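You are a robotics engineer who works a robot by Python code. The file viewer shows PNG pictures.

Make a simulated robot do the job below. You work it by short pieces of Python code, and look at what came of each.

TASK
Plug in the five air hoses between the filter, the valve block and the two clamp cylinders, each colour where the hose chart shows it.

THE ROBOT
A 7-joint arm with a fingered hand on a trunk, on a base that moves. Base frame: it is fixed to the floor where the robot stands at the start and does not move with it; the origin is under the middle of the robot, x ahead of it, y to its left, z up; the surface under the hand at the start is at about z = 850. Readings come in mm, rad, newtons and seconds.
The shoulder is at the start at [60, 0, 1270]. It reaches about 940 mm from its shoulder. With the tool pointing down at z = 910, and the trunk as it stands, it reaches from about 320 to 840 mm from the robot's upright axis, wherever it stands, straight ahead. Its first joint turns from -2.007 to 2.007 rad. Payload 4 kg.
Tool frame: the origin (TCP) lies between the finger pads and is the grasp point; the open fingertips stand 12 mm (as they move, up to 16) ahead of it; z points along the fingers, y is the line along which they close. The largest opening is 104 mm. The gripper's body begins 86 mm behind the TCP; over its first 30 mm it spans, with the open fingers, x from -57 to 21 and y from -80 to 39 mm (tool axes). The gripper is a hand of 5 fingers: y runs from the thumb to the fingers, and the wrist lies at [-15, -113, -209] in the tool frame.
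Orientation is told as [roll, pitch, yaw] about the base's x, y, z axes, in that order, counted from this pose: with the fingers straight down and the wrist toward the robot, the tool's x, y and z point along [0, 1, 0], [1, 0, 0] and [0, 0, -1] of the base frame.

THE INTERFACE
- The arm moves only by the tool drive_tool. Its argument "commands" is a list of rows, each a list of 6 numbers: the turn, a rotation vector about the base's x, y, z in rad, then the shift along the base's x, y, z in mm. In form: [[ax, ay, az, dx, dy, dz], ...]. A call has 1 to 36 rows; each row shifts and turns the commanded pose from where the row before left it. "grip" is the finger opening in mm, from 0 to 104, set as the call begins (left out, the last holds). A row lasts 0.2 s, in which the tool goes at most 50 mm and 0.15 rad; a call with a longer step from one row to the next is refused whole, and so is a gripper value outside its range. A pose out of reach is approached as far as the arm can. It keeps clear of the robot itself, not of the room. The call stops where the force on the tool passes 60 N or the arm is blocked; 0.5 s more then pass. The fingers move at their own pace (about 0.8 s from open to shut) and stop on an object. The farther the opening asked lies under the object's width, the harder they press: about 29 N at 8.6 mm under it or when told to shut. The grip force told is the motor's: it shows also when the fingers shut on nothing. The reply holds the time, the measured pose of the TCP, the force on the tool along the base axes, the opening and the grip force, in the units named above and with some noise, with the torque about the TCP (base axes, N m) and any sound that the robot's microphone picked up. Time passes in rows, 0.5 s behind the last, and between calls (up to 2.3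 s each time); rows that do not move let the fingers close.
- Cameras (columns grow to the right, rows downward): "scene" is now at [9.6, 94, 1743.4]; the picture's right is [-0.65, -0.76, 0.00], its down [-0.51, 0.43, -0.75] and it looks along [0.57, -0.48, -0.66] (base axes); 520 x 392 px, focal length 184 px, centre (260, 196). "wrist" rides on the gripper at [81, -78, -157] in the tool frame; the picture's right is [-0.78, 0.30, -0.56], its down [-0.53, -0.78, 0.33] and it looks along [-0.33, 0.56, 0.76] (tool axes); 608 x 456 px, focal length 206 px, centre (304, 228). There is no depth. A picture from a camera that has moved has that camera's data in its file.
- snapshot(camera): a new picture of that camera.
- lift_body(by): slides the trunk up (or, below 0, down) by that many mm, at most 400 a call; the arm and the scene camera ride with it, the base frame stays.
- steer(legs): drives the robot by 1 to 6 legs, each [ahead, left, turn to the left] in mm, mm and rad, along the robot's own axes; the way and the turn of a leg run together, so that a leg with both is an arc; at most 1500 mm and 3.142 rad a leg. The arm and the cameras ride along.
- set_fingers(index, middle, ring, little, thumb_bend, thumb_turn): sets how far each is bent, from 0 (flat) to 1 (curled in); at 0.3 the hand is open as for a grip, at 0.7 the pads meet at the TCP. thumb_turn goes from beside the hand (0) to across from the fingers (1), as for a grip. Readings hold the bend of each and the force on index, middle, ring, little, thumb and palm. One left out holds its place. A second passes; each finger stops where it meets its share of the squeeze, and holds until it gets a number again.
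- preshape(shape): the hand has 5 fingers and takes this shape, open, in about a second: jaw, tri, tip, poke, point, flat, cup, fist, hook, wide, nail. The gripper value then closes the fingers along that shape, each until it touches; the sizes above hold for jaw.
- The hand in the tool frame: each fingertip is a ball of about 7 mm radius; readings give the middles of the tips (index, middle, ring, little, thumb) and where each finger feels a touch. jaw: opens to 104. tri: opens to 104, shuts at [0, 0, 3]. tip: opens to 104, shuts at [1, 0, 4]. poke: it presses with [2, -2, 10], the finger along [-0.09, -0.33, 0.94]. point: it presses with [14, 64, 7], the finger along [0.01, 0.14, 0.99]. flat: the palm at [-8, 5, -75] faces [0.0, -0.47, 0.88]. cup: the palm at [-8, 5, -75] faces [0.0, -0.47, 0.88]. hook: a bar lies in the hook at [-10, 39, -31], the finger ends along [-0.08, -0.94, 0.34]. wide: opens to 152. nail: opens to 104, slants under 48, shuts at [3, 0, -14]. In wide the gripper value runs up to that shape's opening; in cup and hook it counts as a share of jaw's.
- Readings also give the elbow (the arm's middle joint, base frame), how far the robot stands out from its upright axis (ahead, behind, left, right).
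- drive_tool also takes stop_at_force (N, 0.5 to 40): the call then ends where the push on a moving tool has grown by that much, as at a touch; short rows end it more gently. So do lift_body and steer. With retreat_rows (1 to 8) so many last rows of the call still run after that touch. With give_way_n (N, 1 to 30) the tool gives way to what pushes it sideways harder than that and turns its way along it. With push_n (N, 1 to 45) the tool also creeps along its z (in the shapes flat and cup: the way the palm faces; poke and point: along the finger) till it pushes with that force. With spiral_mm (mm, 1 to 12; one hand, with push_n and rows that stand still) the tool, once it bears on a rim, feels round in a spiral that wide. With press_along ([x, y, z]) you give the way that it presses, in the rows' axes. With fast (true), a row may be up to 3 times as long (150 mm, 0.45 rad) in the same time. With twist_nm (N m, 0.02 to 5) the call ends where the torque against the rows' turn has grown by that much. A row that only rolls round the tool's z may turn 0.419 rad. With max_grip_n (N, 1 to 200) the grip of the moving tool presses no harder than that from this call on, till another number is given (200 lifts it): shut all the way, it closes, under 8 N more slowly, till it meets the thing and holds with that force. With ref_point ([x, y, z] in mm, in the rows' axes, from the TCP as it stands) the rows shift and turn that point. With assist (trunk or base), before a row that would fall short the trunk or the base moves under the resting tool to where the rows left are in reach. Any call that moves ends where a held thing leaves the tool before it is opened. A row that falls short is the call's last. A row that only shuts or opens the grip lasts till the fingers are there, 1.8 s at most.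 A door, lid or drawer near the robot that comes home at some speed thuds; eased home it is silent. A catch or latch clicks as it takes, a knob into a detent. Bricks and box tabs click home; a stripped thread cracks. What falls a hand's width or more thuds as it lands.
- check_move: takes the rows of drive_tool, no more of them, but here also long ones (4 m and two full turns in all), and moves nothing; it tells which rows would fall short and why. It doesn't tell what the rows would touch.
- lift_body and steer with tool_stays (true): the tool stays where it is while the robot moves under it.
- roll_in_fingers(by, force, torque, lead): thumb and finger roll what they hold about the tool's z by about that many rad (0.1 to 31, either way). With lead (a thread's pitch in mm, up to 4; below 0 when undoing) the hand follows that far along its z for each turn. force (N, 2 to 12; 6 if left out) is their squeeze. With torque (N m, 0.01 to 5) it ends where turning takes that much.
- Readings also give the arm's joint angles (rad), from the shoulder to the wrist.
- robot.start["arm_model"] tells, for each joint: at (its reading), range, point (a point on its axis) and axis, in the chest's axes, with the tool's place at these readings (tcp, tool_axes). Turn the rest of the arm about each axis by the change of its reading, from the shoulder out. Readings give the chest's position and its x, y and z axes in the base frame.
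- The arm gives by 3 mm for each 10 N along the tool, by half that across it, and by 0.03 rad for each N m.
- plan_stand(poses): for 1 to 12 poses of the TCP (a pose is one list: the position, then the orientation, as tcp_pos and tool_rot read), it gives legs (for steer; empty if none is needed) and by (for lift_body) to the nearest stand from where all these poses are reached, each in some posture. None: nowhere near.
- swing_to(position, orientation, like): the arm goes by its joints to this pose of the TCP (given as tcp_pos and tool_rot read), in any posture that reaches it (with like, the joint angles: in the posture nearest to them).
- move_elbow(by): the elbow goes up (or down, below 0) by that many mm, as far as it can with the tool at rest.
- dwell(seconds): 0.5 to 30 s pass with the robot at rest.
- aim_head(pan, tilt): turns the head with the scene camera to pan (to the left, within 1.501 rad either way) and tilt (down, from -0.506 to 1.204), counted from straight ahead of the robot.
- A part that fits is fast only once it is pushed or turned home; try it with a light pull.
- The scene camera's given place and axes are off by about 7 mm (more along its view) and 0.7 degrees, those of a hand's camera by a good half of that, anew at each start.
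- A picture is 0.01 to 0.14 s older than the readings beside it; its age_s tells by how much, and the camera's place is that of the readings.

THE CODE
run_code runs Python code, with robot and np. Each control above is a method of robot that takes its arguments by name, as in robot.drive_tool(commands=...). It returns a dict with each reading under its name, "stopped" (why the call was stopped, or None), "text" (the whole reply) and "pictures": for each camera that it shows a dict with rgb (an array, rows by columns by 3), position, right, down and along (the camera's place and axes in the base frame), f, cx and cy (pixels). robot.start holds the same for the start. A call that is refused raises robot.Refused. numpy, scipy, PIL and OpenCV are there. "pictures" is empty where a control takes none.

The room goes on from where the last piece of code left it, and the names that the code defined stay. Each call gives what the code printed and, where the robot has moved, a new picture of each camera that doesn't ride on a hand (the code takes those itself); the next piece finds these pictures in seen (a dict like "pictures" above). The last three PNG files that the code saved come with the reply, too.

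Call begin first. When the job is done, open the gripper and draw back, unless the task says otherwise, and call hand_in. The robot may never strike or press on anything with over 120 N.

Request:
begin()

```text
The code runs in /workdir/runs/start0.
t: 0.0
tcp_pos: [335.7, -311.6, 1189.0]
tool_rot: [0.001, 0.0, 0.0]
force: [0.5, -0.4, 0.1]
ft_torque: [0.0, -0.03, -0.03]
width: 103.5
grip_force: 0.1
shape: jaw
bend: [0.3, 0.3, 0.3, 0.3, 0.3, 0.97]
finger forces: [0.0, 0.0, 0.0, 0.0, 0.0, 0.0]
fingertips: [[6.2, 57.8, 3.3], [-11.0, 58.8, 4.4], [-27.6, 58.9, -0.3], [-43.1, 56.1, -19.1], [0.0, -58.5, 2.3]]
joint angles: [1.428, 0.257, 0.358, 1.974, 0.738, 0.747, -1.602]
elbow: [71.7, -85.6, 1608.9]
trunk travel left (down, up): [-850.0, 140.0]
robot x, y, heading: [2.2, 1.9, 0.0]
stands out: [411.0, 276.0, 276.0, 374.0]
chest position: [1.1, -0.3, 1270.4]
chest axes: [[1.0, 0.0, -0.0005], [0.0, 1.0, 0.0004], [0.0005, -0.0004, 1.0]]
head pan, tilt: [-0.703, 0.724]
at 0 s; pictures: scene
```

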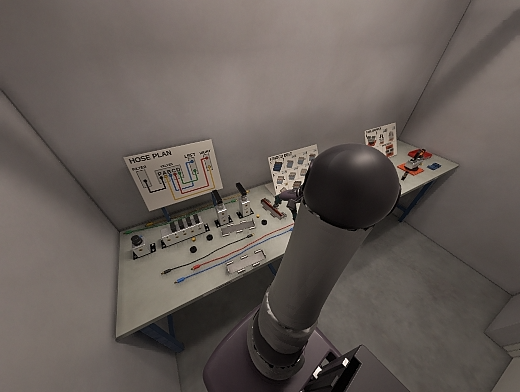

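```python
from PIL import Image
import numpy as np, cv2
print(robot.start.keys())
print(robot.start['arm_model'])
def save(p,name,crop=None,s=2):
    im=Image.fromarray(p['rgb'])
    if crop: im=im.crop(crop)
    im=im.resize((int(im.width*s),int(im.height*s)),Image.LANCZOS); im.save(name)
r=robot.snapshot(camera='scene'); p=r['pictures']['scene']
print({k:v for k,v in p.items() if k!='rgb'})
save(p,'a.png',(100,120,330,320),5)
r=robot.snapshot(camera='wrist'); p=r['pictures']['wrist']
print({k:v for k,v in p.items() if k!='rgb'})
save(p,'b.png',None,2)
```

```text
dict_keys(['stopped', 'text', 't', 'tcp_pos', 'tool_rot', 'force', 'ft_torque', 'width', 'grip_force', 'shape', 'bend', 'finger forces', 'fingertips', 'joint angles', 'elbow', 'trunk travel left (down, up)', 'robot x, y, heading', 'stands out', 'chest position', 'chest axes', 'head pan, tilt', 'pictures', 'arm_model'])
{'at': [1.4275, 0.25709, 0.35849, 1.97379, 0.73758, 0.7477, -1.60221], 'range': [[-1.95477, 1.95477], [-0.31416, 2.70526], [-2.56563, 2.56563], [0.03491, 2.6529], [-2.86234, 2.86234], [-2.00713, 2.00713], [-3.00197, 3.00197]], 'point': [[59.5, 0.4, -99.9], [59.4, 0.5, 0.1], [63.2, -25.9, 101.7], [72.0, -87.5, 338.7], [119.5, -163.7, 271.7], [220.5, -325.5, 129.4], [262.7, -325.5, 73.5]], 'axis': [[0.0005, -0.0004, -1.0], [0.9898, 0.1427, 0.0004], [0.0359, -0.2514, 0.9672], [0.8783, 0.4696, 0.0895], [0.4244, -0.6799, -0.598], [0.798, -0.0312, 0.6019], [0.6022, -0.0003, -0.7984]], 'slides': [False, False, False, False, False, False, False], 'tcp': [334.1, -310.6, -79.8], 'tool_axes': [[0.0001, 1.0, -0.0003], [1.0, -0.0001, 0.0004], [0.0004, -0.0003, -1.0]]}
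{'position': array([   9.6,   94. , 1743.4]), 'right': array([-0.6464, -0.763 ,  0.    ]), 'down': array([-0.5059,  0.4285, -0.7486]), 'along': array([ 0.5712, -0.4839, -0.663 ]), 'f': 184.0, 'cx': 260.0, 'cy': 196.0, 'age_s': 0.021}
{'position': array([ 255.8, -230.5, 1348.5]), 'right': array([ 0.2958, -0.777 ,  0.5557]), 'down': array([-0.777 , -0.5341, -0.3331]), 'along': array([ 0.5556, -0.3333, -0.7617]), 'f': 206.0, 'cx': 304.0, 'cy': 228.0, 'age_s': 0.023}
at 0 s; pictures: a.png, b.png
```

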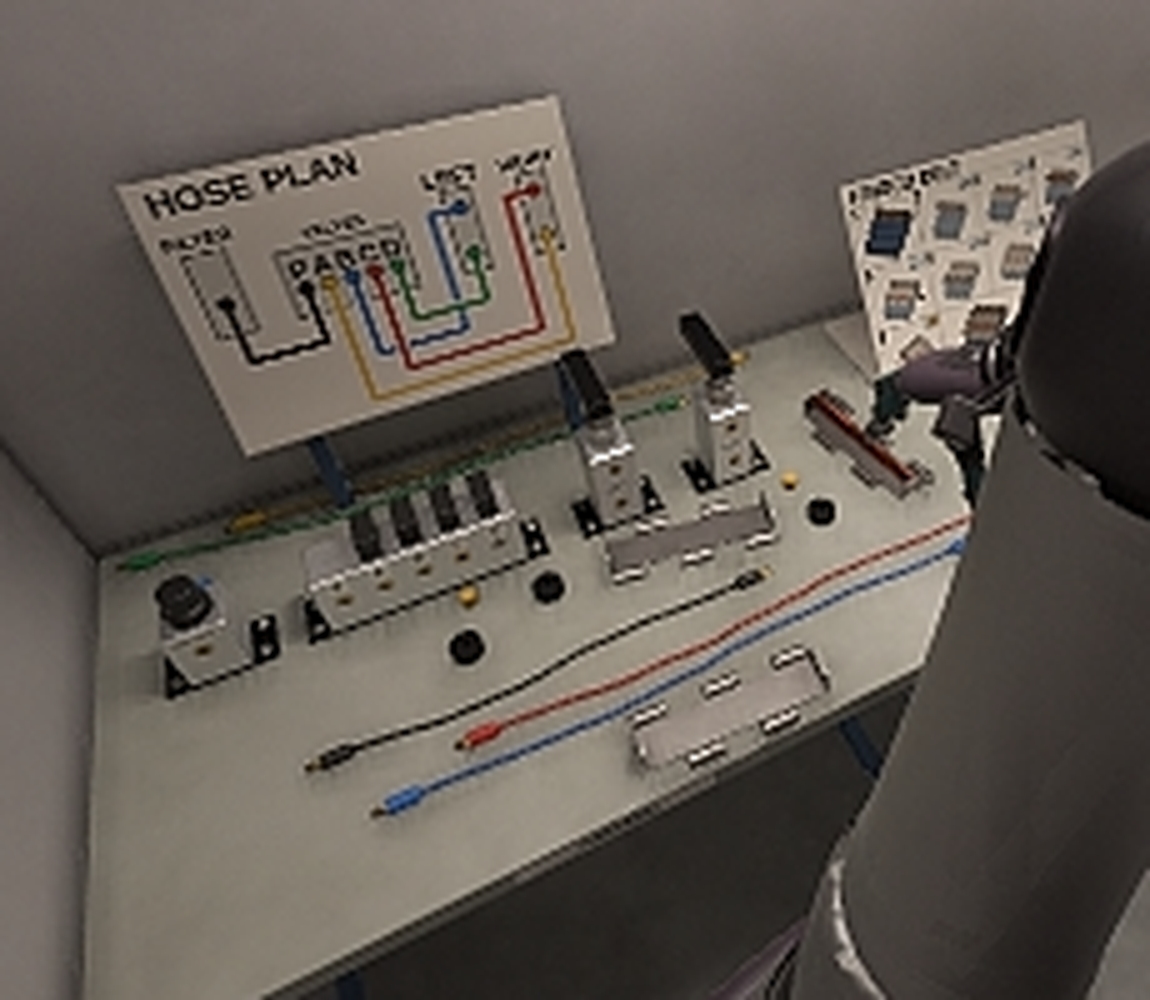

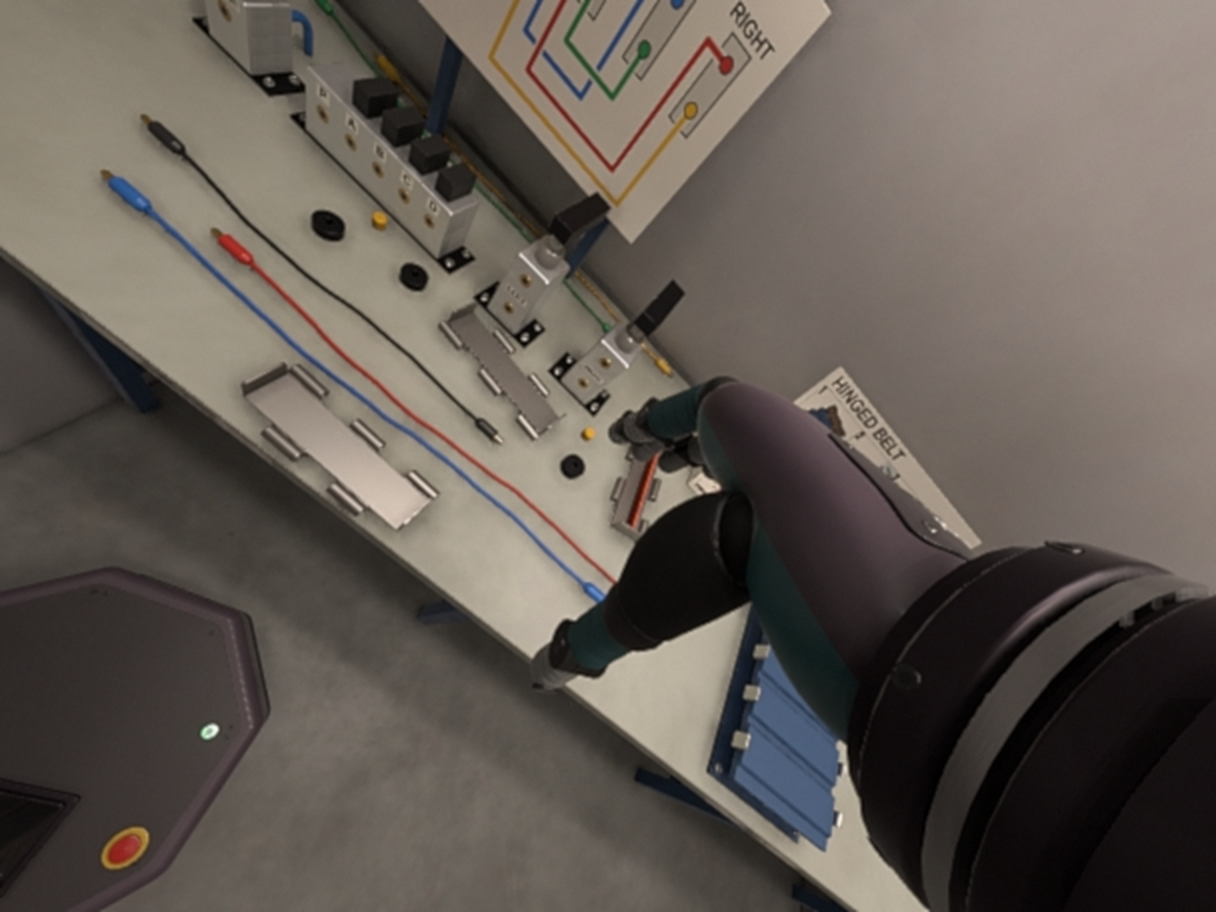

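```python
from scipy.spatial.transform import Rotation as Rot
np.set_printoptions(precision=1,suppress=True,linewidth=150)
def ray(p,u,v):
    d=p['along']+p['right']*(u-p['cx'])/p['f']+p['down']*(v-p['cy'])/p['f']
    return np.array(p['position'],float),d/np.linalg.norm(d)
def onz(p,u,v,z=850):
    o,d=ray(p,u,v); return o+d*(z-o[2])/d[2]
def proj(p,X):
    q=np.array(X,float)-p['position']
    return np.array([p['cx']+p['f']*(q@p['right'])/(q@p['along']),p['cy']+p['f']*(q@p['down'])/(q@p['along'])])
def tri(obs):
    A=np.zeros((3,3));b=np.zeros(3)
    for p,u,v in obs:
        o,d=ray(p,u,v);M=np.eye(3)-np.outer(d,d);A+=M;b+=M@o
    X=np.linalg.solve(A,b)
    return X,[np.round(proj(p,X)-[u,v],1) for p,u,v in obs]
W0=p; S0=robot.snapshot(camera='scene')['pictures']['scene']
for n,(u,v) in dict(blkL=(145,118),blkR=(500,440),bluL=(105,175),redL=(215,232),bluR=(595,592),edge1=(0,248),edge2=(720,810),vL=(297,120),vR=(450,270),cylL=(510,335),cylR=(580,400),yelR=(665,368),grnR=(605,328),yelL=(385,65),grnL=(325,5)).items():
    print(n,onz(W0,u/2,v/2,855))
for n,(u,v) in dict(blkL=(308,768),blkR=(772,572),bluL=(375,815),redL=(458,745),c1=(100,560),c2=(825,322),filt=(175,695),vL=(315,640),vR=(540,555),yelR=(745,355),yelL=(230,525),grnL=(118,568),grnR=(685,402)).items():
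    print(n,onz(S0,100+u/5,120+v/5,855))
print(onz(S0,116,338),onz(S0,458,165),onz(S0,290,252))
```

```text
blkL [637.4 203.2 855. ]
blkR [ 536.2 -290.6  855. ]
bluL [550.5 168.1 855. ]
redL [565.   79.8 855. ]
bluR [ 416.6 -499.7  855. ]
edge1 [434.3 147.6 855. ]
edge2 [ 238.4 -782.7  855. ]
vL [779.9 143.2 855. ]
vR [ 730.5 -107.3  855. ]
cylL [ 698.1 -225.3  855. ]
cylR [ 675.3 -366.5  855. ]
yelR [ 869.  -493.2  855. ]
grnR [ 848.1 -351.   855. ]
yelL [1004.9  162.4  855. ]
grnL [1018.1  267.   855. ]
blkL [648.2 189.2 855. ]
blkR [ 535.9 -308.6  855. ]
bluL [560.5 156.2 855. ]
redL [574.8  66.  855. ]
c1 [1067.7  292.1  855. ]
c2 [ 854.3 -673.   855. ]
filt [818.6 269.1 855. ]
vL [790.8 134.1 855. ]
vR [ 735. -112.  855.]
yelR [ 871.6 -528.   855. ]
yelL [1024.2  158.1  855. ]
grnL [1040.7  278.3  855. ]
grnR [ 844.5 -399.6  855. ]
[504.  413.7 850. ] [  -55.5 -2197.7   850. ] [ 322.3 -385.3  850. ]
at 0 s; pictures: none, as the robot has not moved
```

```python
def t2(a,b): return tri([(W0,a[0]/2,a[1]/2),(S0,100+b[0]/5,120+b[1]/5)])
print('chart BR',t2((632,242),(615,343)))
print('chart TR',t2((830,12),(557,97)))
print('armL far',t2((603,200),(570,352)))
print('armR far',t2((678,285),(690,315)))
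print('L up',t2((526,280),(617,470)),t2((508,307),(624,503)))
print('R up',t2((606,362),(730,428)),t2((583,383),(734,461)))
print('P',t2((323,114),(344,600)),'D',t2((430,221),(498,541)))
print('bluL',t2((105,175),(375,815)),t2((215,232),(460,745)))
R0=np.array([[0,1,0],[1,0,0],[0,0,-1.]]).T
def rpy2R(r): return Rot.from_euler('xyz',r).as_matrix()@R0
def R2rpy(R): return Rot.from_matrix(R@R0.T).as_euler('xyz')
last=robot.snapshot(camera='scene')
print(last.keys()); print(last['text'])
```

```text
chart BR (array([ 810.8, -290.3, 1036.2]), [array([ 1.5, -0.4]), array([-0.2,  0.7])])
chart TR (array([ 896.9, -309.3, 1310.8]), [array([ 4.2, -0.2]), array([-0.9,  1.2])])
armL far (array([ 805.8, -229.5, 1055.7]), [array([ 2.2, -0.8]), array([-0.2,  1. ])])
armR far (array([ 761.8, -367.4, 1066.2]), [array([ 2.7, -0.4]), array([-0.4,  1.1])])
L up (array([ 682.9, -206.3,  976.4]), [array([ 1.1, -0.8]), array([0.1, 0.6])]) (array([ 677.2, -204.9,  925.7]), [array([ 1. , -0.8]), array([0.1, 0.6])])
R up (array([ 656.1, -345. ,  975.4]), [array([ 1. , -0.5]), array([0. , 0.5])]) (array([ 647. , -341.9,  927.1]), [array([ 1.1, -0.8]), array([0.1, 0.6])])
P (array([758. ,  92.1, 917.4]), [array([ 1.7, -1.6]), array([0.3, 1. ])]) D (array([723.4, -68.3, 919.9]), [array([ 1.6, -1.4]), array([0.2, 0.9])])
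bluL (array([544. , 154.6, 873.9]), [array([ 1.2, -1.7]), array([0.5, 0.8])]) (array([553.5,  65.3, 879.9]), [array([ 1. , -1.4]), array([0.4, 0.6])])
dict_keys(['stopped', 'text', 'taken', 'pictures'])
taken
at 0 s; pictures: none, as the robot has not moved
```

```python
ST=dict(robot.start)
LOG=[]
def upd(r):
    global ST
    if 'tcp_pos' in r: ST=r
    return r
def cur(): return np.array(ST['tcp_pos'],float),rpy2R(ST['tool_rot'])
def brief(r,x=''):
    print(x,'t',r['t'],'p',np.array(r['tcp_pos']),'rot',r['tool_rot'],'F',r['force'],'T',r['ft_torque'],'w',r['width'],'gf',r['grip_force'],'ff',r['finger forces'],'STOP:' +str(r['stopped']) if r['stopped'] else '', ('SOUND '+str([r[k] for k in r if 'sound' in k or 'heard' in k])) if any('sound' in k or 'heard' in k for k in r) else '')
def drive(rows,**kw):
    return upd(robot.drive_tool(commands=[[float(x) for x in row] for row in rows],**kw))
def rows_to(P,R=None,step=40,rstep=0.12,frm=None):
    p0,Rc=cur() if frm is None else frm
    d=np.array(P,float)-p0
    rv=np.zeros(3) if R is None else Rot.from_matrix(R@Rc.T).as_rotvec()
    n=int(max(1,np.ceil(np.linalg.norm(d)/step),np.ceil(np.linalg.norm(rv)/rstep)))
    return [list(rv/n)+list(d/n)]*n
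def goto(P,R=None,step=40,rstep=0.12,q=False,**kw):
    rows=rows_to(P,R,step,rstep)
    for i in range(0,len(rows),36):
        r=drive(rows[i:i+36],**kw)
        if r['stopped']: break
    if not q or r['stopped']: brief(r)
    return r
def snap(c='wrist'): return robot.snapshot(camera=c)['pictures'][c]
def chk(P,R=None):
    r=robot.check_move(commands=[[float(x) for x in row] for row in rows_to(P,R,60,0.2)]); print(r['text'])
chk([430,60,1170],rpy2R([0,0,0]))
r=goto([430,60,1170],rpy2R([0,0,0])); print(r['text'])
W1=snap(); save(W1,'a.png')
```

```text
every row is in reach
fingertips at the last pose, as now bent (base frame): [[487.0, 67.0, 1168.0], [488.0, 50.0, 1167.0], [488.0, 33.0, 1171.0], [486.0, 18.0, 1190.0], [370.0, 61.0, 1169.0]]
 t 3.5 p [ 428.    61.6 1171.4] rot [0.001, 0.001, 0.0] F [-0.3, -0.8, -0.1] T [-0.01, 0.01, 0.01] w 103.5 gf 0.1 ff [0.0, 0.1, 0.0, 0.0, 0.1, 0.0]  
t: 3.5
tcp_pos: [428.0, 61.6, 1171.4]
tool_rot: [0.001, 0.001, 0.0]
force: [-0.3, -0.8, -0.1]
ft_torque: [-0.01, 0.01, 0.01]
width: 103.5
grip_force: 0.1
shape: jaw
bend: [0.3, 0.3, 0.3, 0.3, 0.3, 0.97]
finger forces: [0.0, 0.1, 0.0, 0.0, 0.1, 0.0]
fingertips: [[6.2, 57.8, 3.3], [-11.0, 58.8, 4.4], [-27.6, 58.9, -0.3], [-43.1, 56.1, -19.1], [0.0, -58.5, 2.3]]
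joint angles: [1.499, -0.176, 1.602, 2.314, 0.428, 0.195, -0.232]
elbow: [58.7, 59.6, 1618.2]
joints allow a turn about the tool's z of: [0.175, 0.0]
trunk travel left (down, up): [-850.0, 140.0]
robot x, y, heading: [2.2, 1.9, 0.0]
stands out: [505.0, 276.0, 276.0, 276.0]
chest position: [-0.1, 1.5, 1269.9]
chest axes: [[1.0, 0.0, -0.0006], [0.0, 1.0, -0.0009], [0.0006, 0.0009, 1.0]]
head pan, tilt: [-0.703, 0.724]
at 4 s; pictures: scene, a.png
```

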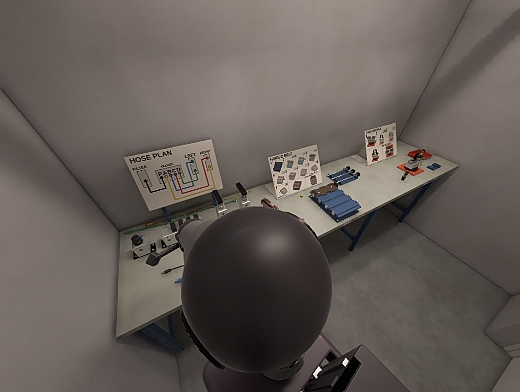

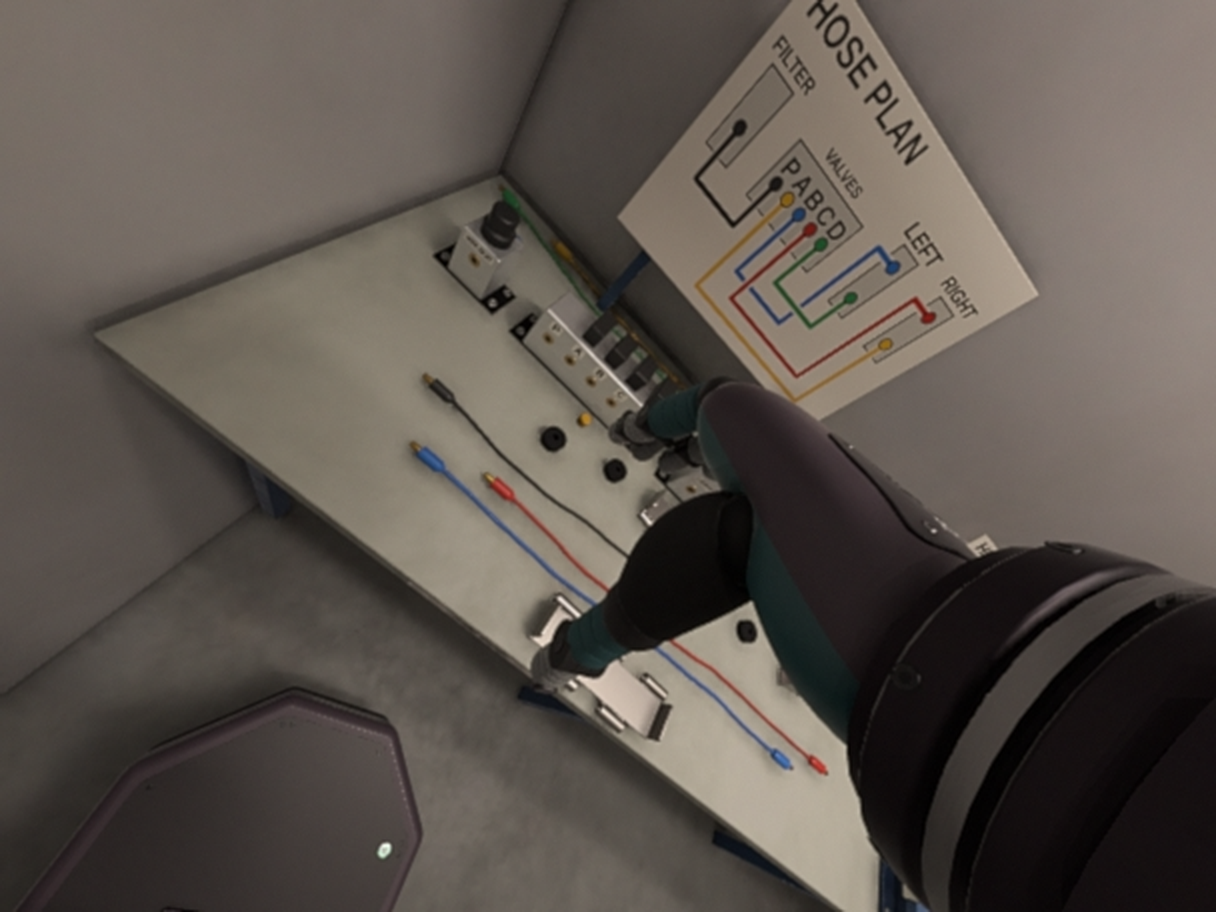

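```python
def t2(a,b): return tri([(W0,a[0]/2,a[1]/2),(W1,b[0]/2,b[1]/2)])
for n,a,b in [('P',(323,114),(549,337)),('A',(350,141),(571,358)),('B',(377,168),(592,380)),('C',(404,195),(613,401)),('bluLtip',(104,174),(414,446)),('redLtip',(214,232),(488,477)),('blkLtip',(143,118),(425,377)),('knob',(379,219),(585,419)),('roller',(328,225),(553,438)),('Llo',(508,307),(691,489)),('chartTR',(830,12),(1038,294)),('Rup chart',(726,65),(928,318)),('filt',(224,8),(474,260))]:
    print(n,t2(a,b))
print(onz(W1,93/2,333/2),onz(W1,500/2,175/2),onz(W1,840/2,910/2))
print(tri([(W1,618/2,217/2),(S0,100+247/5,120+455/5)]))
print(onz(W1,275/2,515/2,0))
```

```text
P (array([771.1, 103.3, 901.4]), [array([ 0.5, -0.7]), array([-0.5,  0.6])])
A (array([762.4,  63. , 903. ]), [array([ 0.7, -0.8]), array([-0.7,  0.7])])
B (array([752.9,  21.9, 903.7]), [array([ 0.6, -0.7]), array([-0.5,  0.6])])
C (array([744.8, -20. , 903.6]), [array([ 0.6, -0.7]), array([-0.6,  0.6])])
bluLtip (array([548.4, 163. , 862.8]), [array([ 0.9, -0.5]), array([-0.7,  0.6])])
redLtip (array([561.8,  75.6, 862.5]), [array([ 0.8, -0.6]), array([-0.6,  0.6])])
blkLtip (array([632.6, 198.4, 861.5]), [array([ 0.5, -0.4]), array([-0.4,  0.4])])
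knob (array([721.3,  -5.9, 862.6]), [array([ 0.4, -0.4]), array([-0.4,  0.4])])
roller (array([664.1,  23.9, 858.5]), [array([ 0.4, -0.4]), array([-0.4,  0.4])])
Llo (array([ 706.8, -202.1,  892.4]), [array([ 0.3, -0.3]), array([-0.3,  0.3])])
chartTR (array([ 911.5, -305. , 1305.5]), [array([ 0.3, -0.3]), array([-0.3,  0.2])])
Rup chart (array([ 896.8, -253.3, 1215.7]), [array([ 0.1, -0.2]), array([-0.2,  0.1])])
filt (array([794.2, 234.6, 909.3]), [array([-0., -0.]), array([0., 0.])])
[498. 423. 850.] [1059.6  306.5  850. ] [ 270.9 -661.1  850. ]
(array([972. , 110. , 986.9]), [array([1.2, 2. ]), array([-1.2,  0.2])])
[566.5 369.5   0. ]
at 4 s; pictures: none, as the robot has not moved
```

```python
r=upd(robot.steer(legs=[[0,0,-0.208]])); brief(r); print(r['robot x, y, heading'])
ims=[]
for sh in ['tip','tri','jaw']:
    r=upd(robot.preshape(shape=sh))
    for g in [40,12]:
        r=drive([[0]*6]*2,grip=g); print(sh,g,r['width'],r['fingertips'],r['bend'])
        ims.append(snap()['rgb'])
Image.fromarray(np.vstack([np.hstack(ims[0:2]),np.hstack(ims[2:4]),np.hstack(ims[4:6])])).save('a.png')
```

```text
t 4.8 p [ 431.8  -26.6 1170.9] rot [-0.001, 0.002, -0.206] F [-0.5, -0.3, -0.5] T [0.03, 0.01, 0.03] w 103.5 gf 0.1 ff [0.0, 0.0, 0.1, 0.1, 0.0, 0.1]  
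[1.2, 2.8, -0.209]
tip 40 38.3 [[-0.2, 27.1, 4.0], [-8.7, -4.1, -47.0], [-25.5, -7.4, -54.4], [-35.7, -8.3, -62.4], [0.1, -29.4, 3.3]] [0.54, 0.93, 0.95, 0.96, 0.55, 1.0]
tip 12 12.6 [[1.1, 11.8, 4.1], [-8.7, -4.1, -47.0], [-25.5, -7.4, -54.4], [-37.2, -8.6, -62.7], [0.5, -12.6, 3.1]] [0.66, 0.93, 0.95, 0.96, 0.65, 1.0]
tri 40 39.8 [[8.1, 25.7, 3.6], [-8.8, 27.1, 4.7], [-25.5, -7.4, -54.4], [-37.2, -8.6, -62.7], [-0.3, -27.6, 4.0]] [0.55, 0.55, 0.95, 0.96, 0.55, 1.0]
tri 12 10.8 [[8.4, 7.6, 3.6], [-9.1, 9.0, 3.6], [-25.2, -7.3, -56.3], [-36.7, -7.6, -63.0], [1.0, -6.5, 1.0]] [0.7, 0.7, 0.96, 0.97, 0.66, 1.0]
jaw 40 40.2 [[5.9, 26.6, 4.0], [-11.4, 26.3, 3.5], [-26.8, 28.3, -0.5], [-43.2, 30.9, -11.7], [0.1, -27.6, 2.7]] [0.55, 0.55, 0.55, 0.54, 0.54, 1.0]
jaw 12 11.9 [[6.5, 12.5, 3.3], [-11.7, 13.1, 4.5], [-26.7, 14.2, 0.2], [-43.6, 15.3, -11.7], [-0.4, -14.2, 2.6]] [0.66, 0.66, 0.65, 0.65, 0.66, 1.0]
at 17 s; pictures: scene, a.png
```

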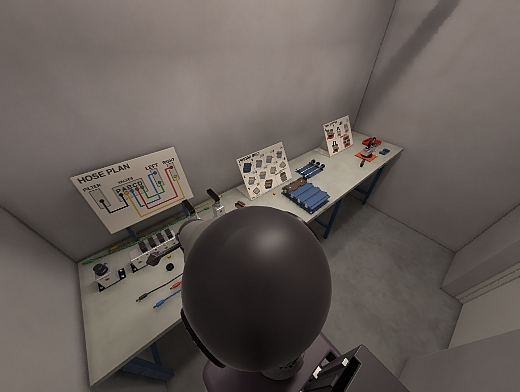

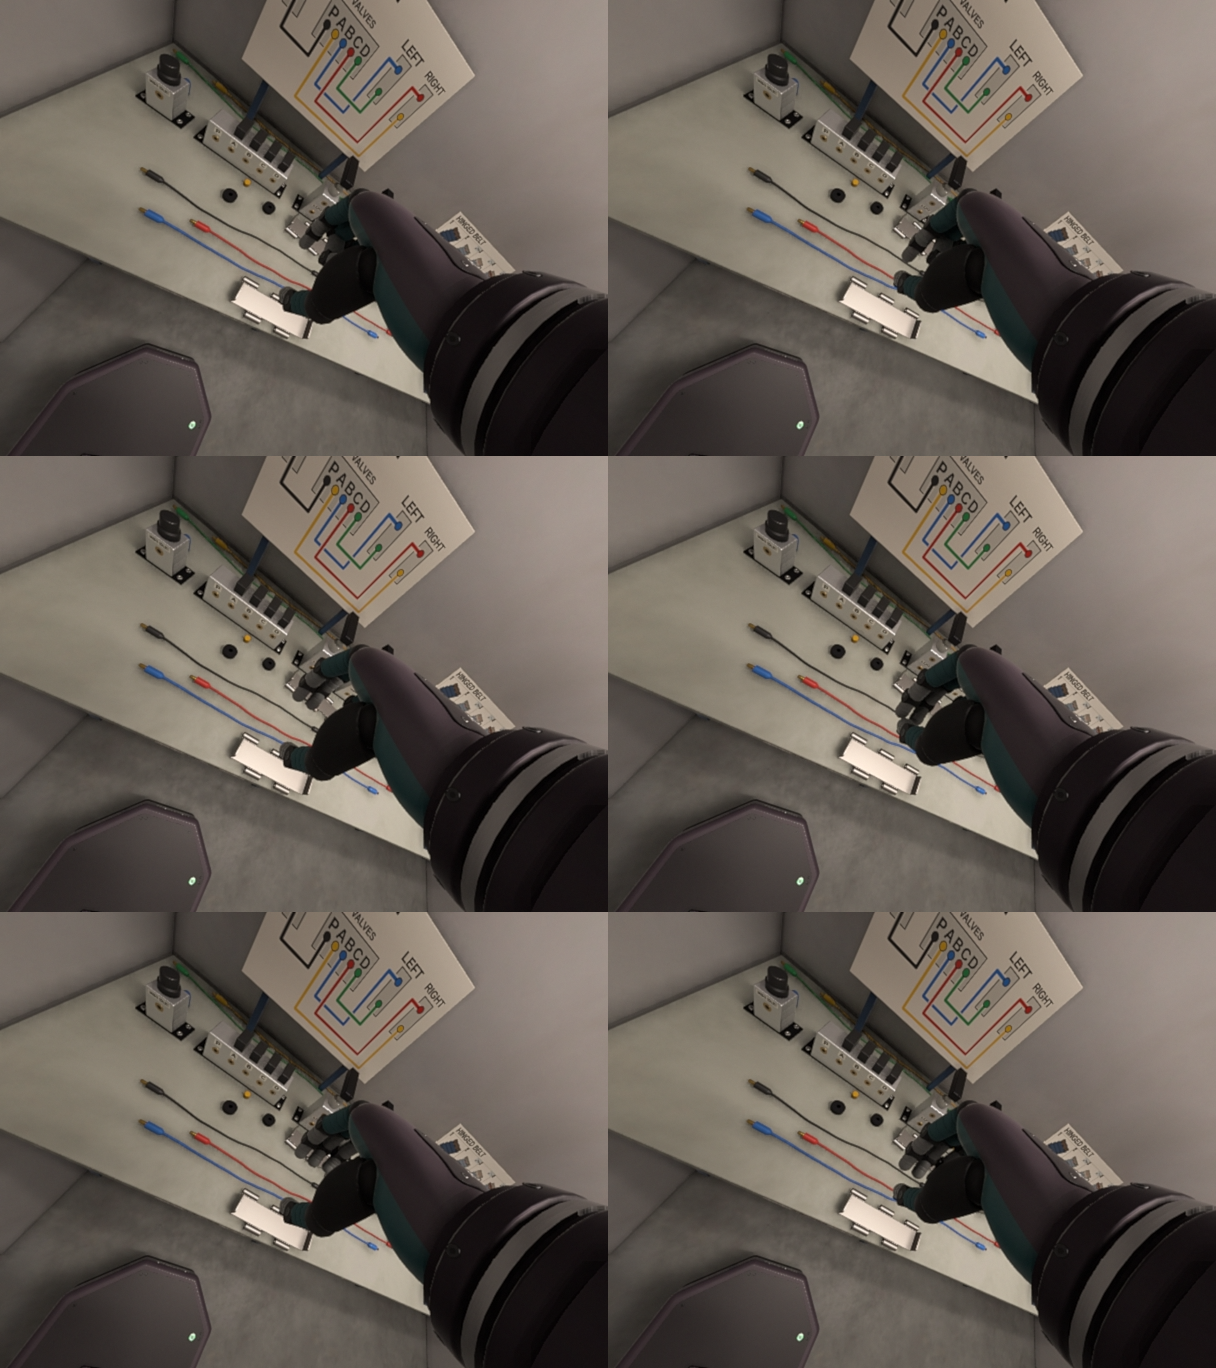

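```python
TH=-0.208
def B2W(a,b,z): 
    c,s=np.cos(TH),np.sin(TH); return np.array([a*c-b*s,a*s+b*c,z],float)
def W2B(P):
    c,s=np.cos(TH),np.sin(TH); return np.array([P[0]*c+P[1]*s,-P[0]*s+P[1]*c,P[2]])
def RB(yaw=0,tilt=0,lean=0):
    # yaw (deg) in the bench frame; tilt about tool y (positive: fingers point toward tool +x); lean about tool x (positive: fingers toward tool +y)
    return Rot.from_euler('z',TH+np.radians(yaw)).as_matrix()@R0@Rot.from_euler('y',tilt,degrees=True).as_matrix()@Rot.from_euler('x',-lean,degrees=True).as_matrix()
r=upd(robot.preshape(shape='tri')); r=drive([[0]*6]*2,grip=40)
r=upd(robot.aim_head(pan=0.0,tilt=0.85))
V=[]
def view(name=None):
    r=drive([[0]*6]*2); p=snap(); p['tcp']=np.array(r['tcp_pos']); p['R']=rpy2R(r['tool_rot']); V.append(p)
    if name: save(p,name)
    return p
for pose in [((560,200,1000),(0,0,0)),((560,50,1000),(0,0,0)),((560,-200,1000),(0,0,0)),((560,-200,1000),(-40,0,0)),((560,0,1000),(-90,20,0))]:
    chk(B2W(*pose[0]),RB(*pose[1]))
```

```text
would fall short: row 1, 2, 3, 4, 5 (row 1: joint 1, 2 at its end (1 is at the shoulder); short by 4.0 mm and 0.0 rad; another posture of the arm reaches the last pose; with assist the robot looks for a place from which the rows are in reach)
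fingertips at the last pose, as now bent (base frame): [[618.0, 82.0, 996.0], [614.0, 65.0, 996.0], [577.0, 56.0, 1055.0], [574.0, 46.0, 1062.0], [562.0, 85.0, 997.0]]
would fall short: row 1, 2, 3, 4 (row 1: joint 1, 2 at its end (1 is at the shoulder); short by 18.0 mm and 0.0 rad; another posture of the arm reaches the last pose; with assist the robot looks for a place from which the rows are in reach)
fingertips at the last pose, as now bent (base frame): [[587.0, -65.0, 996.0], [583.0, -81.0, 996.0], [547.0, -90.0, 1055.0], [544.0, -101.0, 1062.0], [531.0, -61.0, 997.0]]
would fall short: row 1, 2, 3, 4, 5, 6 (row 1: joint 1, 2 at its end (1 is at the shoulder); short by 10.0 mm and 0.0 rad; another posture of the arm reaches the last pose; with assist the robot looks for a place from which the rows are in reach)
fingertips at the last pose, as now bent (base frame): [[535.0, -310.0, 996.0], [531.0, -326.0, 996.0], [495.0, -335.0, 1055.0], [492.0, -346.0, 1062.0], [479.0, -306.0, 997.0]]
would fall short: row 1, 2, 3, 4, 5, 6 (row 1: joint 1, 2 at its end (1 is at the shoulder); short by 6.0 mm and 0.017 rad; another posture of the arm reaches the last pose; with assist the robot looks for a place from which the rows are in reach)
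fingertips at the last pose, as now bent (base frame): [[530.0, -328.0, 996.0], [516.0, -339.0, 996.0], [483.0, -322.0, 1055.0], [474.0, -328.0, 1062.0], [490.0, -290.0, 997.0]]
would fall short: row 2, 3, 4, 5, 6, 7, 8, 9 (row 2: joint 2 at its end (1 is at the shoulder); short by 11.0 mm and 0.07 rad; another posture of the arm reaches the last pose; with assist the robot looks for a place from which the rows are in reach)
fingertips at the last pose, as now bent (base frame): [[552.0, -145.0, 999.0], [536.0, -141.0, 993.0], [509.0, -101.0, 1043.0], [496.0, -97.0, 1046.0], [555.0, -89.0, 997.0]]
at 21 s; pictures: scene
```

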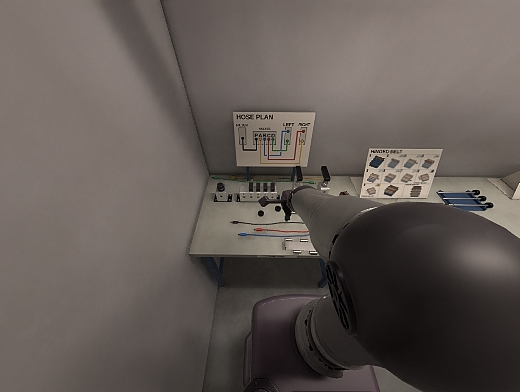

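```python
from scipy.optimize import least_squares
AM=robot.start['arm_model']
qa=np.array(AM['at']); AP=np.array(AM['point']); AX=np.array(AM['axis']); AX/=np.linalg.norm(AX,axis=1)[:,None]; RG=np.array(AM['range'])
T0=np.array(AM['tcp']); TA=np.array(AM['tool_axes']).T
def rodr(a,t):
    K=np.array([[0,-a[2],a[1]],[a[2],0,-a[0]],[-a[1],a[0],0]]); return np.eye(3)+np.sin(t)*K+(1-np.cos(t))*K@K
def chest(): return np.array(ST['chest position']),np.array(ST['chest axes']).T
def fk(q,ch=None):
    t,R=chest() if ch is None else ch
    pts=[]
    for i in range(7):
        pts.append(R@AP[i]+t)
        Ri=rodr(AX[i],q[i]-qa[i]); t=t+R@(AP[i]-Ri@AP[i]); R=R@Ri
    return R@T0+t,R@TA,np.array(pts)
def ik(P,R,q0,ch=None,w=0.02,qref=None):
    qref=np.array(q0 if qref is None else qref)
    def f(q):
        p,Rr,_=fk(q,ch)
        return np.r_[(p-P)/100,3*Rot.from_matrix(Rr@R.T).as_rotvec(),w*(q-qref)]
    s=least_squares(f,np.clip(q0,RG[:,0]+.06,RG[:,1]-.06),bounds=(RG[:,0]+.05,RG[:,1]-.05))
    return s.x,np.linalg.norm(s.fun[:6])*100
print(ST['joint angles'],fk(ST['joint angles'])[0],ST['tcp_pos'])
np.set_printoptions(precision=2)
for P,o in [((560,200,1000),(0,0,0)),((560,200,860),(0,0,0)),((700,300,900),(-90,20,0)),((700,-150,900),(-90,20,0)),((580,-190,860),(-180,0,0)),((480,-450,860),(-180,0,0))]:
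    q,e=ik(B2W(*P),RB(*o),[0,.7,0,1.5,0,0.3,0]); print(P,o,q,round(e,1),W2B(fk(q)[2][3]))
```

```text
[1.503, -0.176, 1.602, 2.314, 0.426, 0.194, -0.232] [ 431.5  -26.9 1170.7] [432.0, -26.6, 1170.9]
(560, 200, 1000) (0, 0, 0) [-0.78  0.86 -0.43  1.81  0.33 -0.04  0.25] 0.0 [ 248.29  188.83 1497.67]
(560, 200, 860) (0, 0, 0) [-0.62  1.2  -0.23  1.66  0.5  -0.29  0.08] 0.0 [ 323.58  193.06 1396.87]
(700, 300, 900) (-90, 20, 0) [-0.59  1.81  1.16  0.08  1.27 -1.51 -0.66] 11.3 [ 340.66  193.11 1187.77]
(700, -150, 900) (-90, 20, 0) [ 0.29  1.34  0.39  1.17  1.57 -0.89 -0.48] 0.1 [ 385.88  -94.98 1350.18]
(580, -190, 860) (-180, 0, 0) [ 0.64  1.82  1.41  0.74 -1.56  1.87 -2.95] 35.1 [ 332.4  -198.74 1182.58]
(480, -450, 860) (-180, 0, 0) [ 1.08  1.66  1.08  1.03 -1.57  1.63 -2.95] 122.9 [ 224.03 -305.23 1238.03]
at 21 s; pictures: none, as the robot has not moved
```

```python
def swing(P,R,like):
    r=upd(robot.swing_to(position=[float(x) for x in P],orientation=[float(x) for x in R2rpy(R)],like=[float(x) for x in like])); brief(r); print(r['joint angles']); return r
P=B2W(520,120,1130); q,e=ik(P,RB(0),[-.3,.5,0,1.8,0,0,0]); print(q,e)
r=swing(P,RB(0),q)
view('a.png')
```

```text
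[-0.71  0.41 -0.49  2.03  0.02  0.12  0.29] 0.05176920149501953
 t 25.9 p [ 534.    11.2 1129.1] rot [0.003, 0.0, -0.213] F [-0.5, 0.7, 0.5] T [0.03, -0.01, -0.02] w 40.3 gf 0.0 ff [0.0, 0.0, 0.1, 0.1, 0.0, 0.1]  
[-0.716, 0.407, -0.499, 2.039, 0.024, 0.12, 0.297]
at 27 s; pictures: scene, a.png
```

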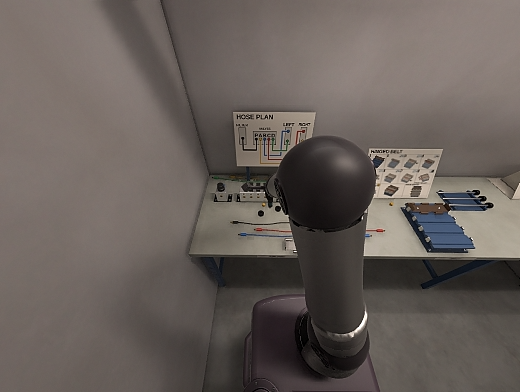

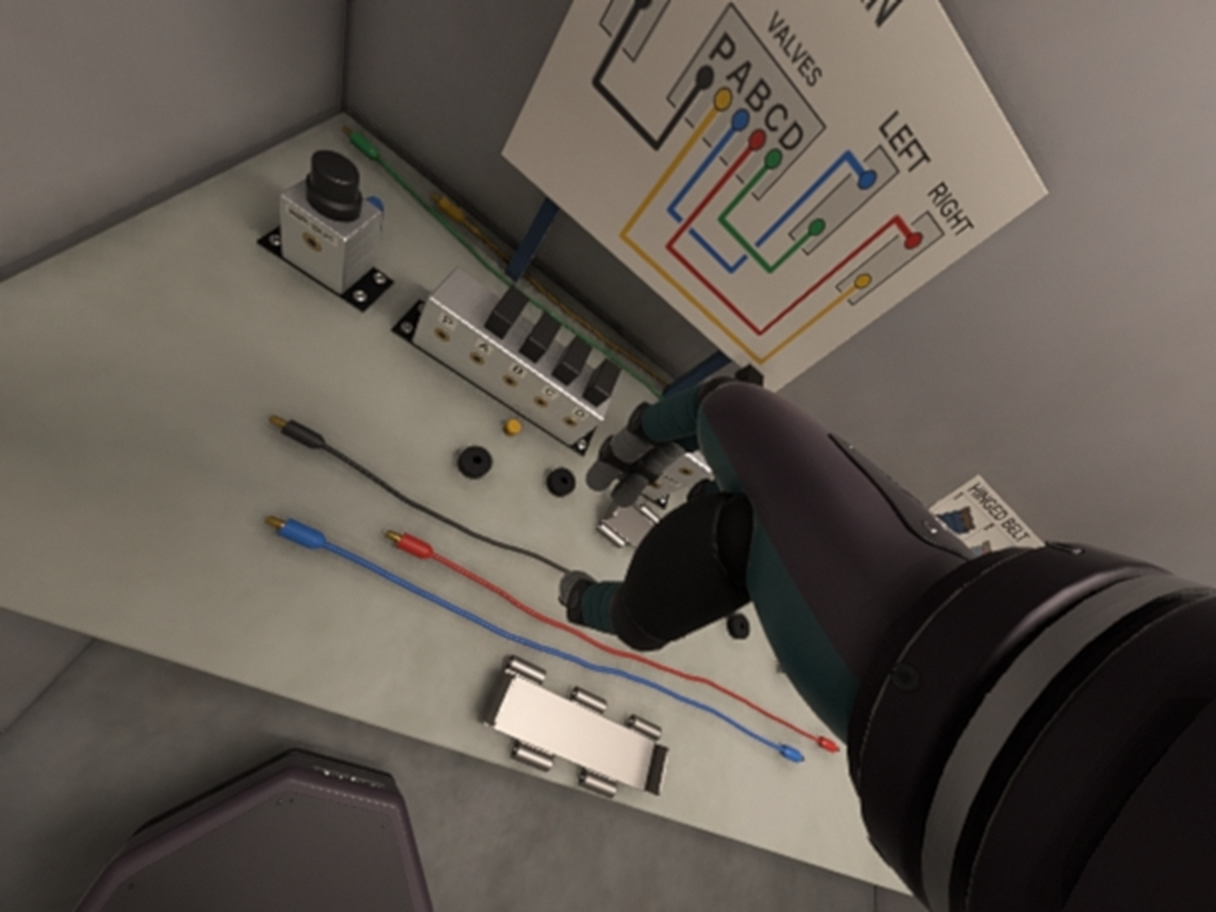

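```python
def go(a,b,z,yaw=0,tilt=0,lean=0,**kw): return goto(B2W(a,b,z),RB(yaw,tilt,lean),**kw)
go(600,230,980); view('a.png')
go(600,30,980); view('b.png')
go(600,-260,980); view('c.png')
```

```text
t 29.1 p [631.8 101.6 978.6] rot [-0.005, 0.004, -0.204] F [0.0, -0.3, 0.3] T [0.0, -0.01, 0.02] w 40.2 gf 0.1 ff [0.0, 0.1, 0.0, 0.1, 0.0, 0.0]  
 t 31.2 p [595.4 -96.5 982.8] rot [0.007, -0.005, -0.202] F [0.1, 1.1, 0.6] T [-0.02, -0.04, -0.01] w 40.2 gf 0.0 ff [0.0, 0.0, 0.0, 0.0, 0.0, 0.0]  
 t 34.1 p [ 532.7 -378.3  973.7] rot [0.0, 0.003, -0.21] F [-0.6, -0.3, -0.7] T [0.02, 0.0, -0.01] w 40.2 gf 0.2 ff [0.0, 0.1, 0.1, 0.1, 0.1, 0.1]
at 35 s; pictures: scene, a.png, b.png, c.png
```

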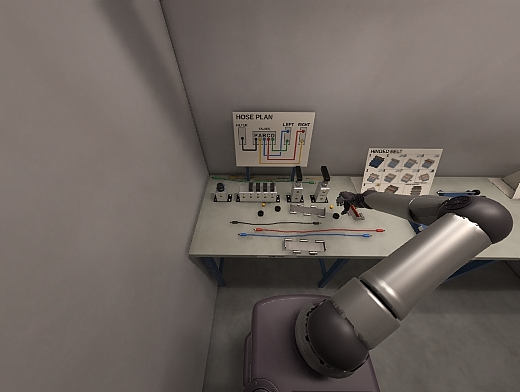

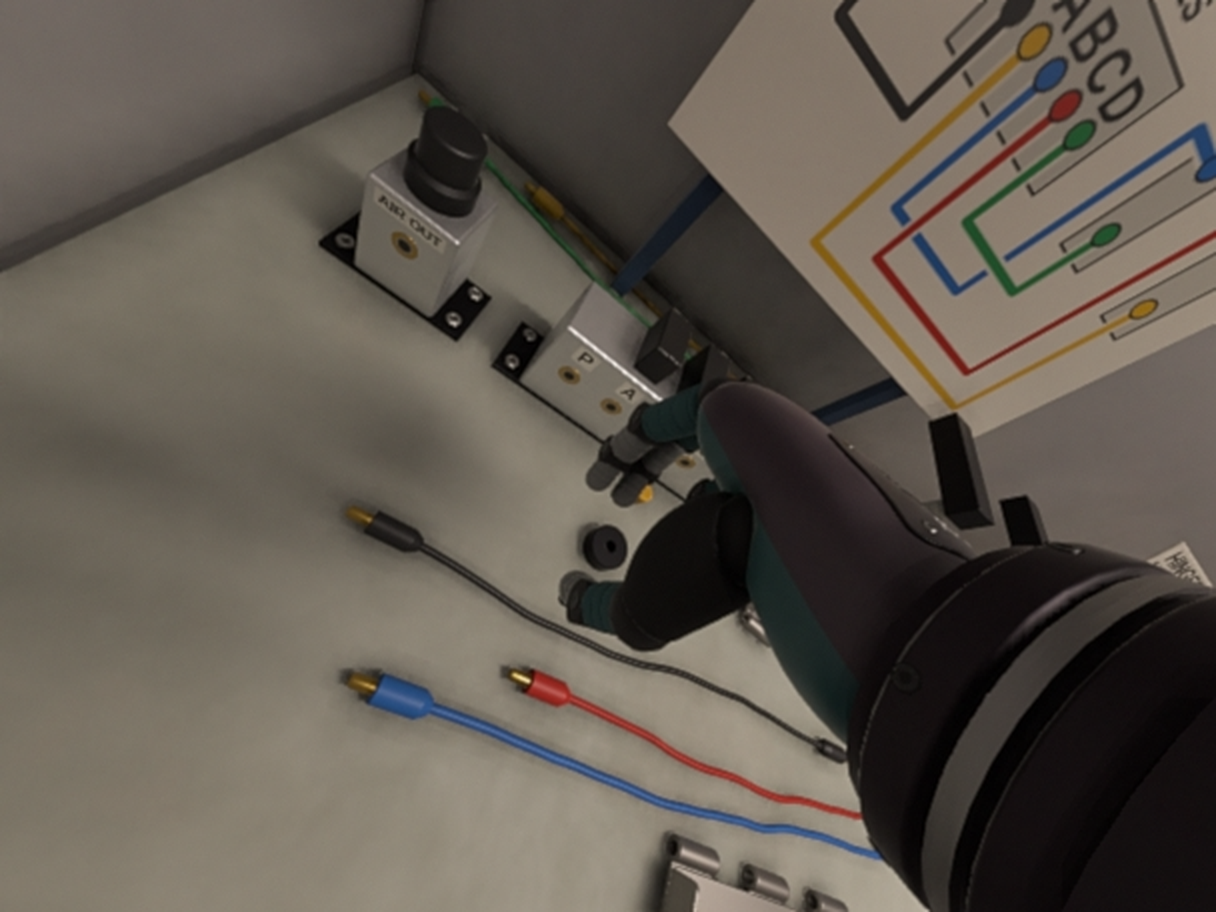

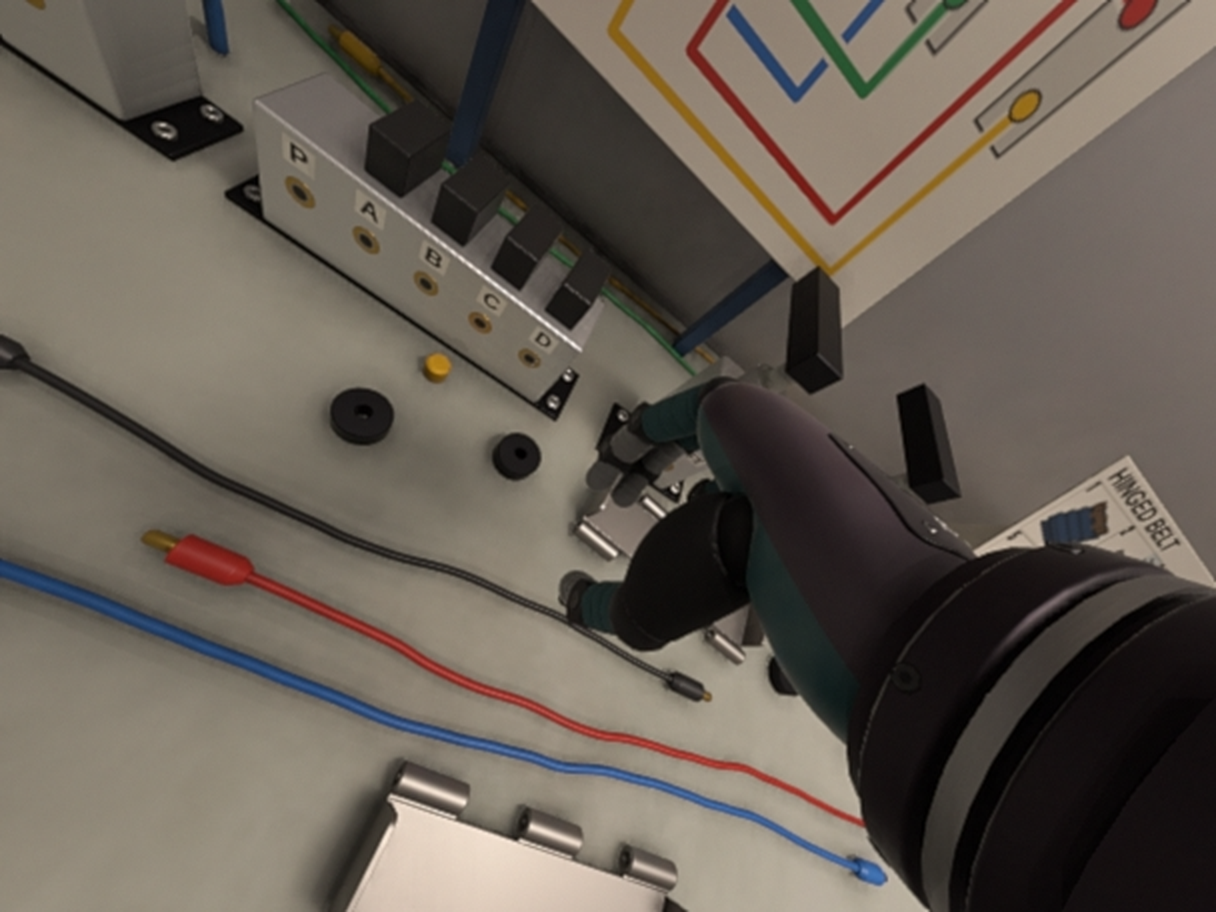

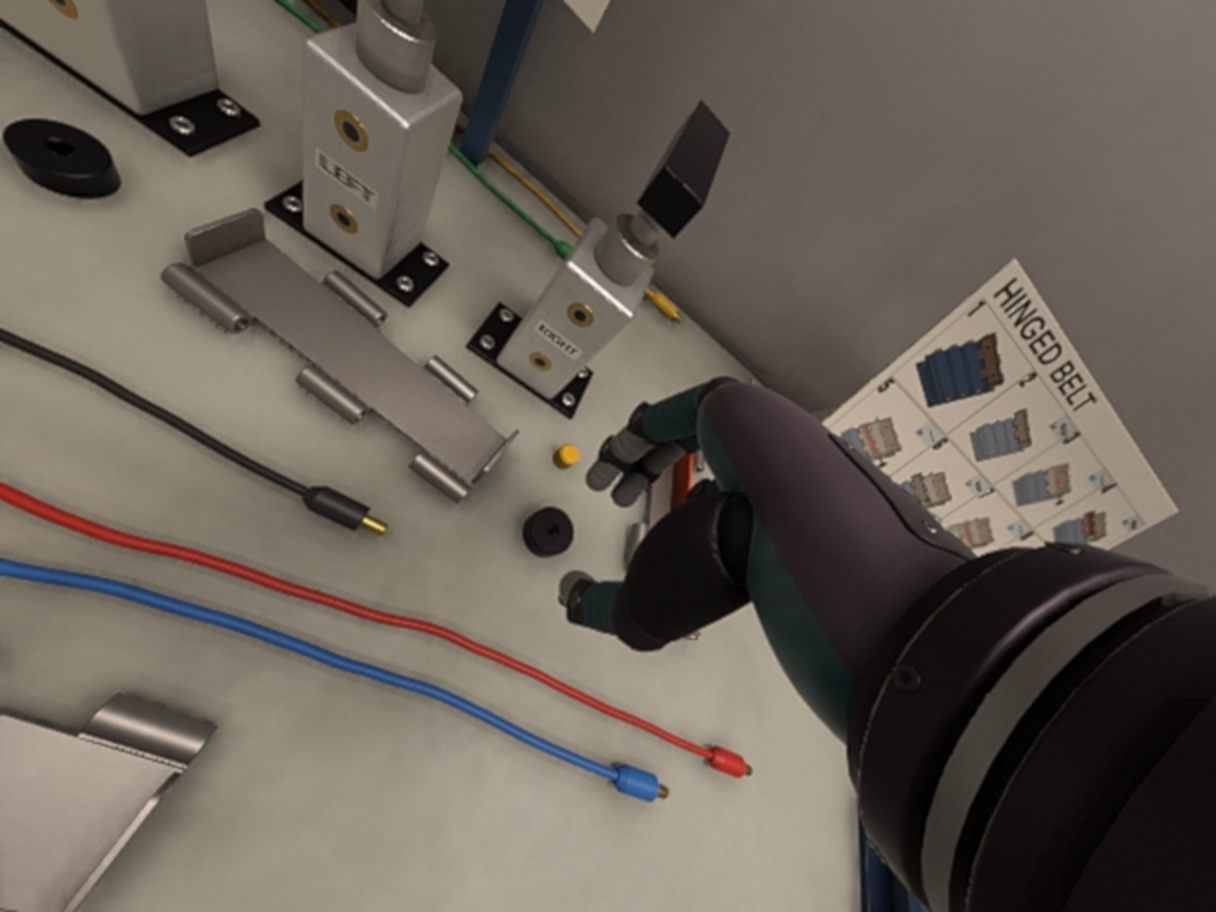

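```python
for pose in [(600,-150,990,-45,0,0),(600,-100,1000,-90,25,0),(620,100,990,-90,25,0)]:
    chk(B2W(*pose[:3]),RB(*pose[3:]))
go(600,-150,990,-45); view('a.png'); print(ST['joint angles'])
go(600,-100,1000,-90,25); view('b.png'); print(ST['joint angles'])
go(620,130,990,-80,25); view('c.png'); print(ST['joint angles'])
```

```text
every row is in reach
fingertips at the last pose, as now bent (base frame): [[578.0, -290.0, 988.0], [564.0, -299.0, 988.0], [532.0, -279.0, 1047.0], [522.0, -285.0, 1054.0], [541.0, -248.0, 989.0]]
every row is in reach
fingertips at the last pose, as now bent (base frame): [[570.0, -251.0, 1002.0], [555.0, -248.0, 995.0], [524.0, -207.0, 1042.0], [511.0, -203.0, 1043.0], [574.0, -196.0, 1000.0]]
every row is in reach
fingertips at the last pose, as now bent (base frame): [[631.0, -60.0, 992.0], [616.0, -56.0, 985.0], [585.0, -15.0, 1032.0], [572.0, -11.0, 1034.0], [635.0, -4.0, 990.0]]
 t 37.4 p [ 558.8 -270.   992.1] rot [-0.003, -0.001, -0.991] F [0.7, 0.2, 0.6] T [0.01, -0.01, 0.0] w 40.2 gf 0.0 ff [0.1, 0.0, 0.0, 0.0, 0.0, 0.1]  
[-0.232, 0.96, -0.559, 1.702, 0.087, 0.07, 0.702]
 t 40.8 p [ 564.6 -221.6  999. ] rot [0.443, 0.002, -1.777] F [-1.0, 0.3, 0.2] T [0.0, -0.02, -0.01] w 40.2 gf 0.0 ff [0.1, 0.1, 0.0, 0.0, 0.1, 0.0]  
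[-0.726, 1.22, -0.963, 1.772, 0.602, 0.236, 1.492]
 t 43.1 p [633.9  -0.6 989.7] rot [0.435, -0.009, -1.611] F [0.4, -0.4, 0.8] T [0.01, 0.0, 0.01] w 40.2 gf 0.0 ff [0.0, 0.0, 0.1, 0.0, 0.0, 0.0]  
[-1.154, 1.405, -1.1, 1.539, 0.588, 0.585, 1.803]
at 44 s; pictures: scene, a.png, b.png, c.png
```

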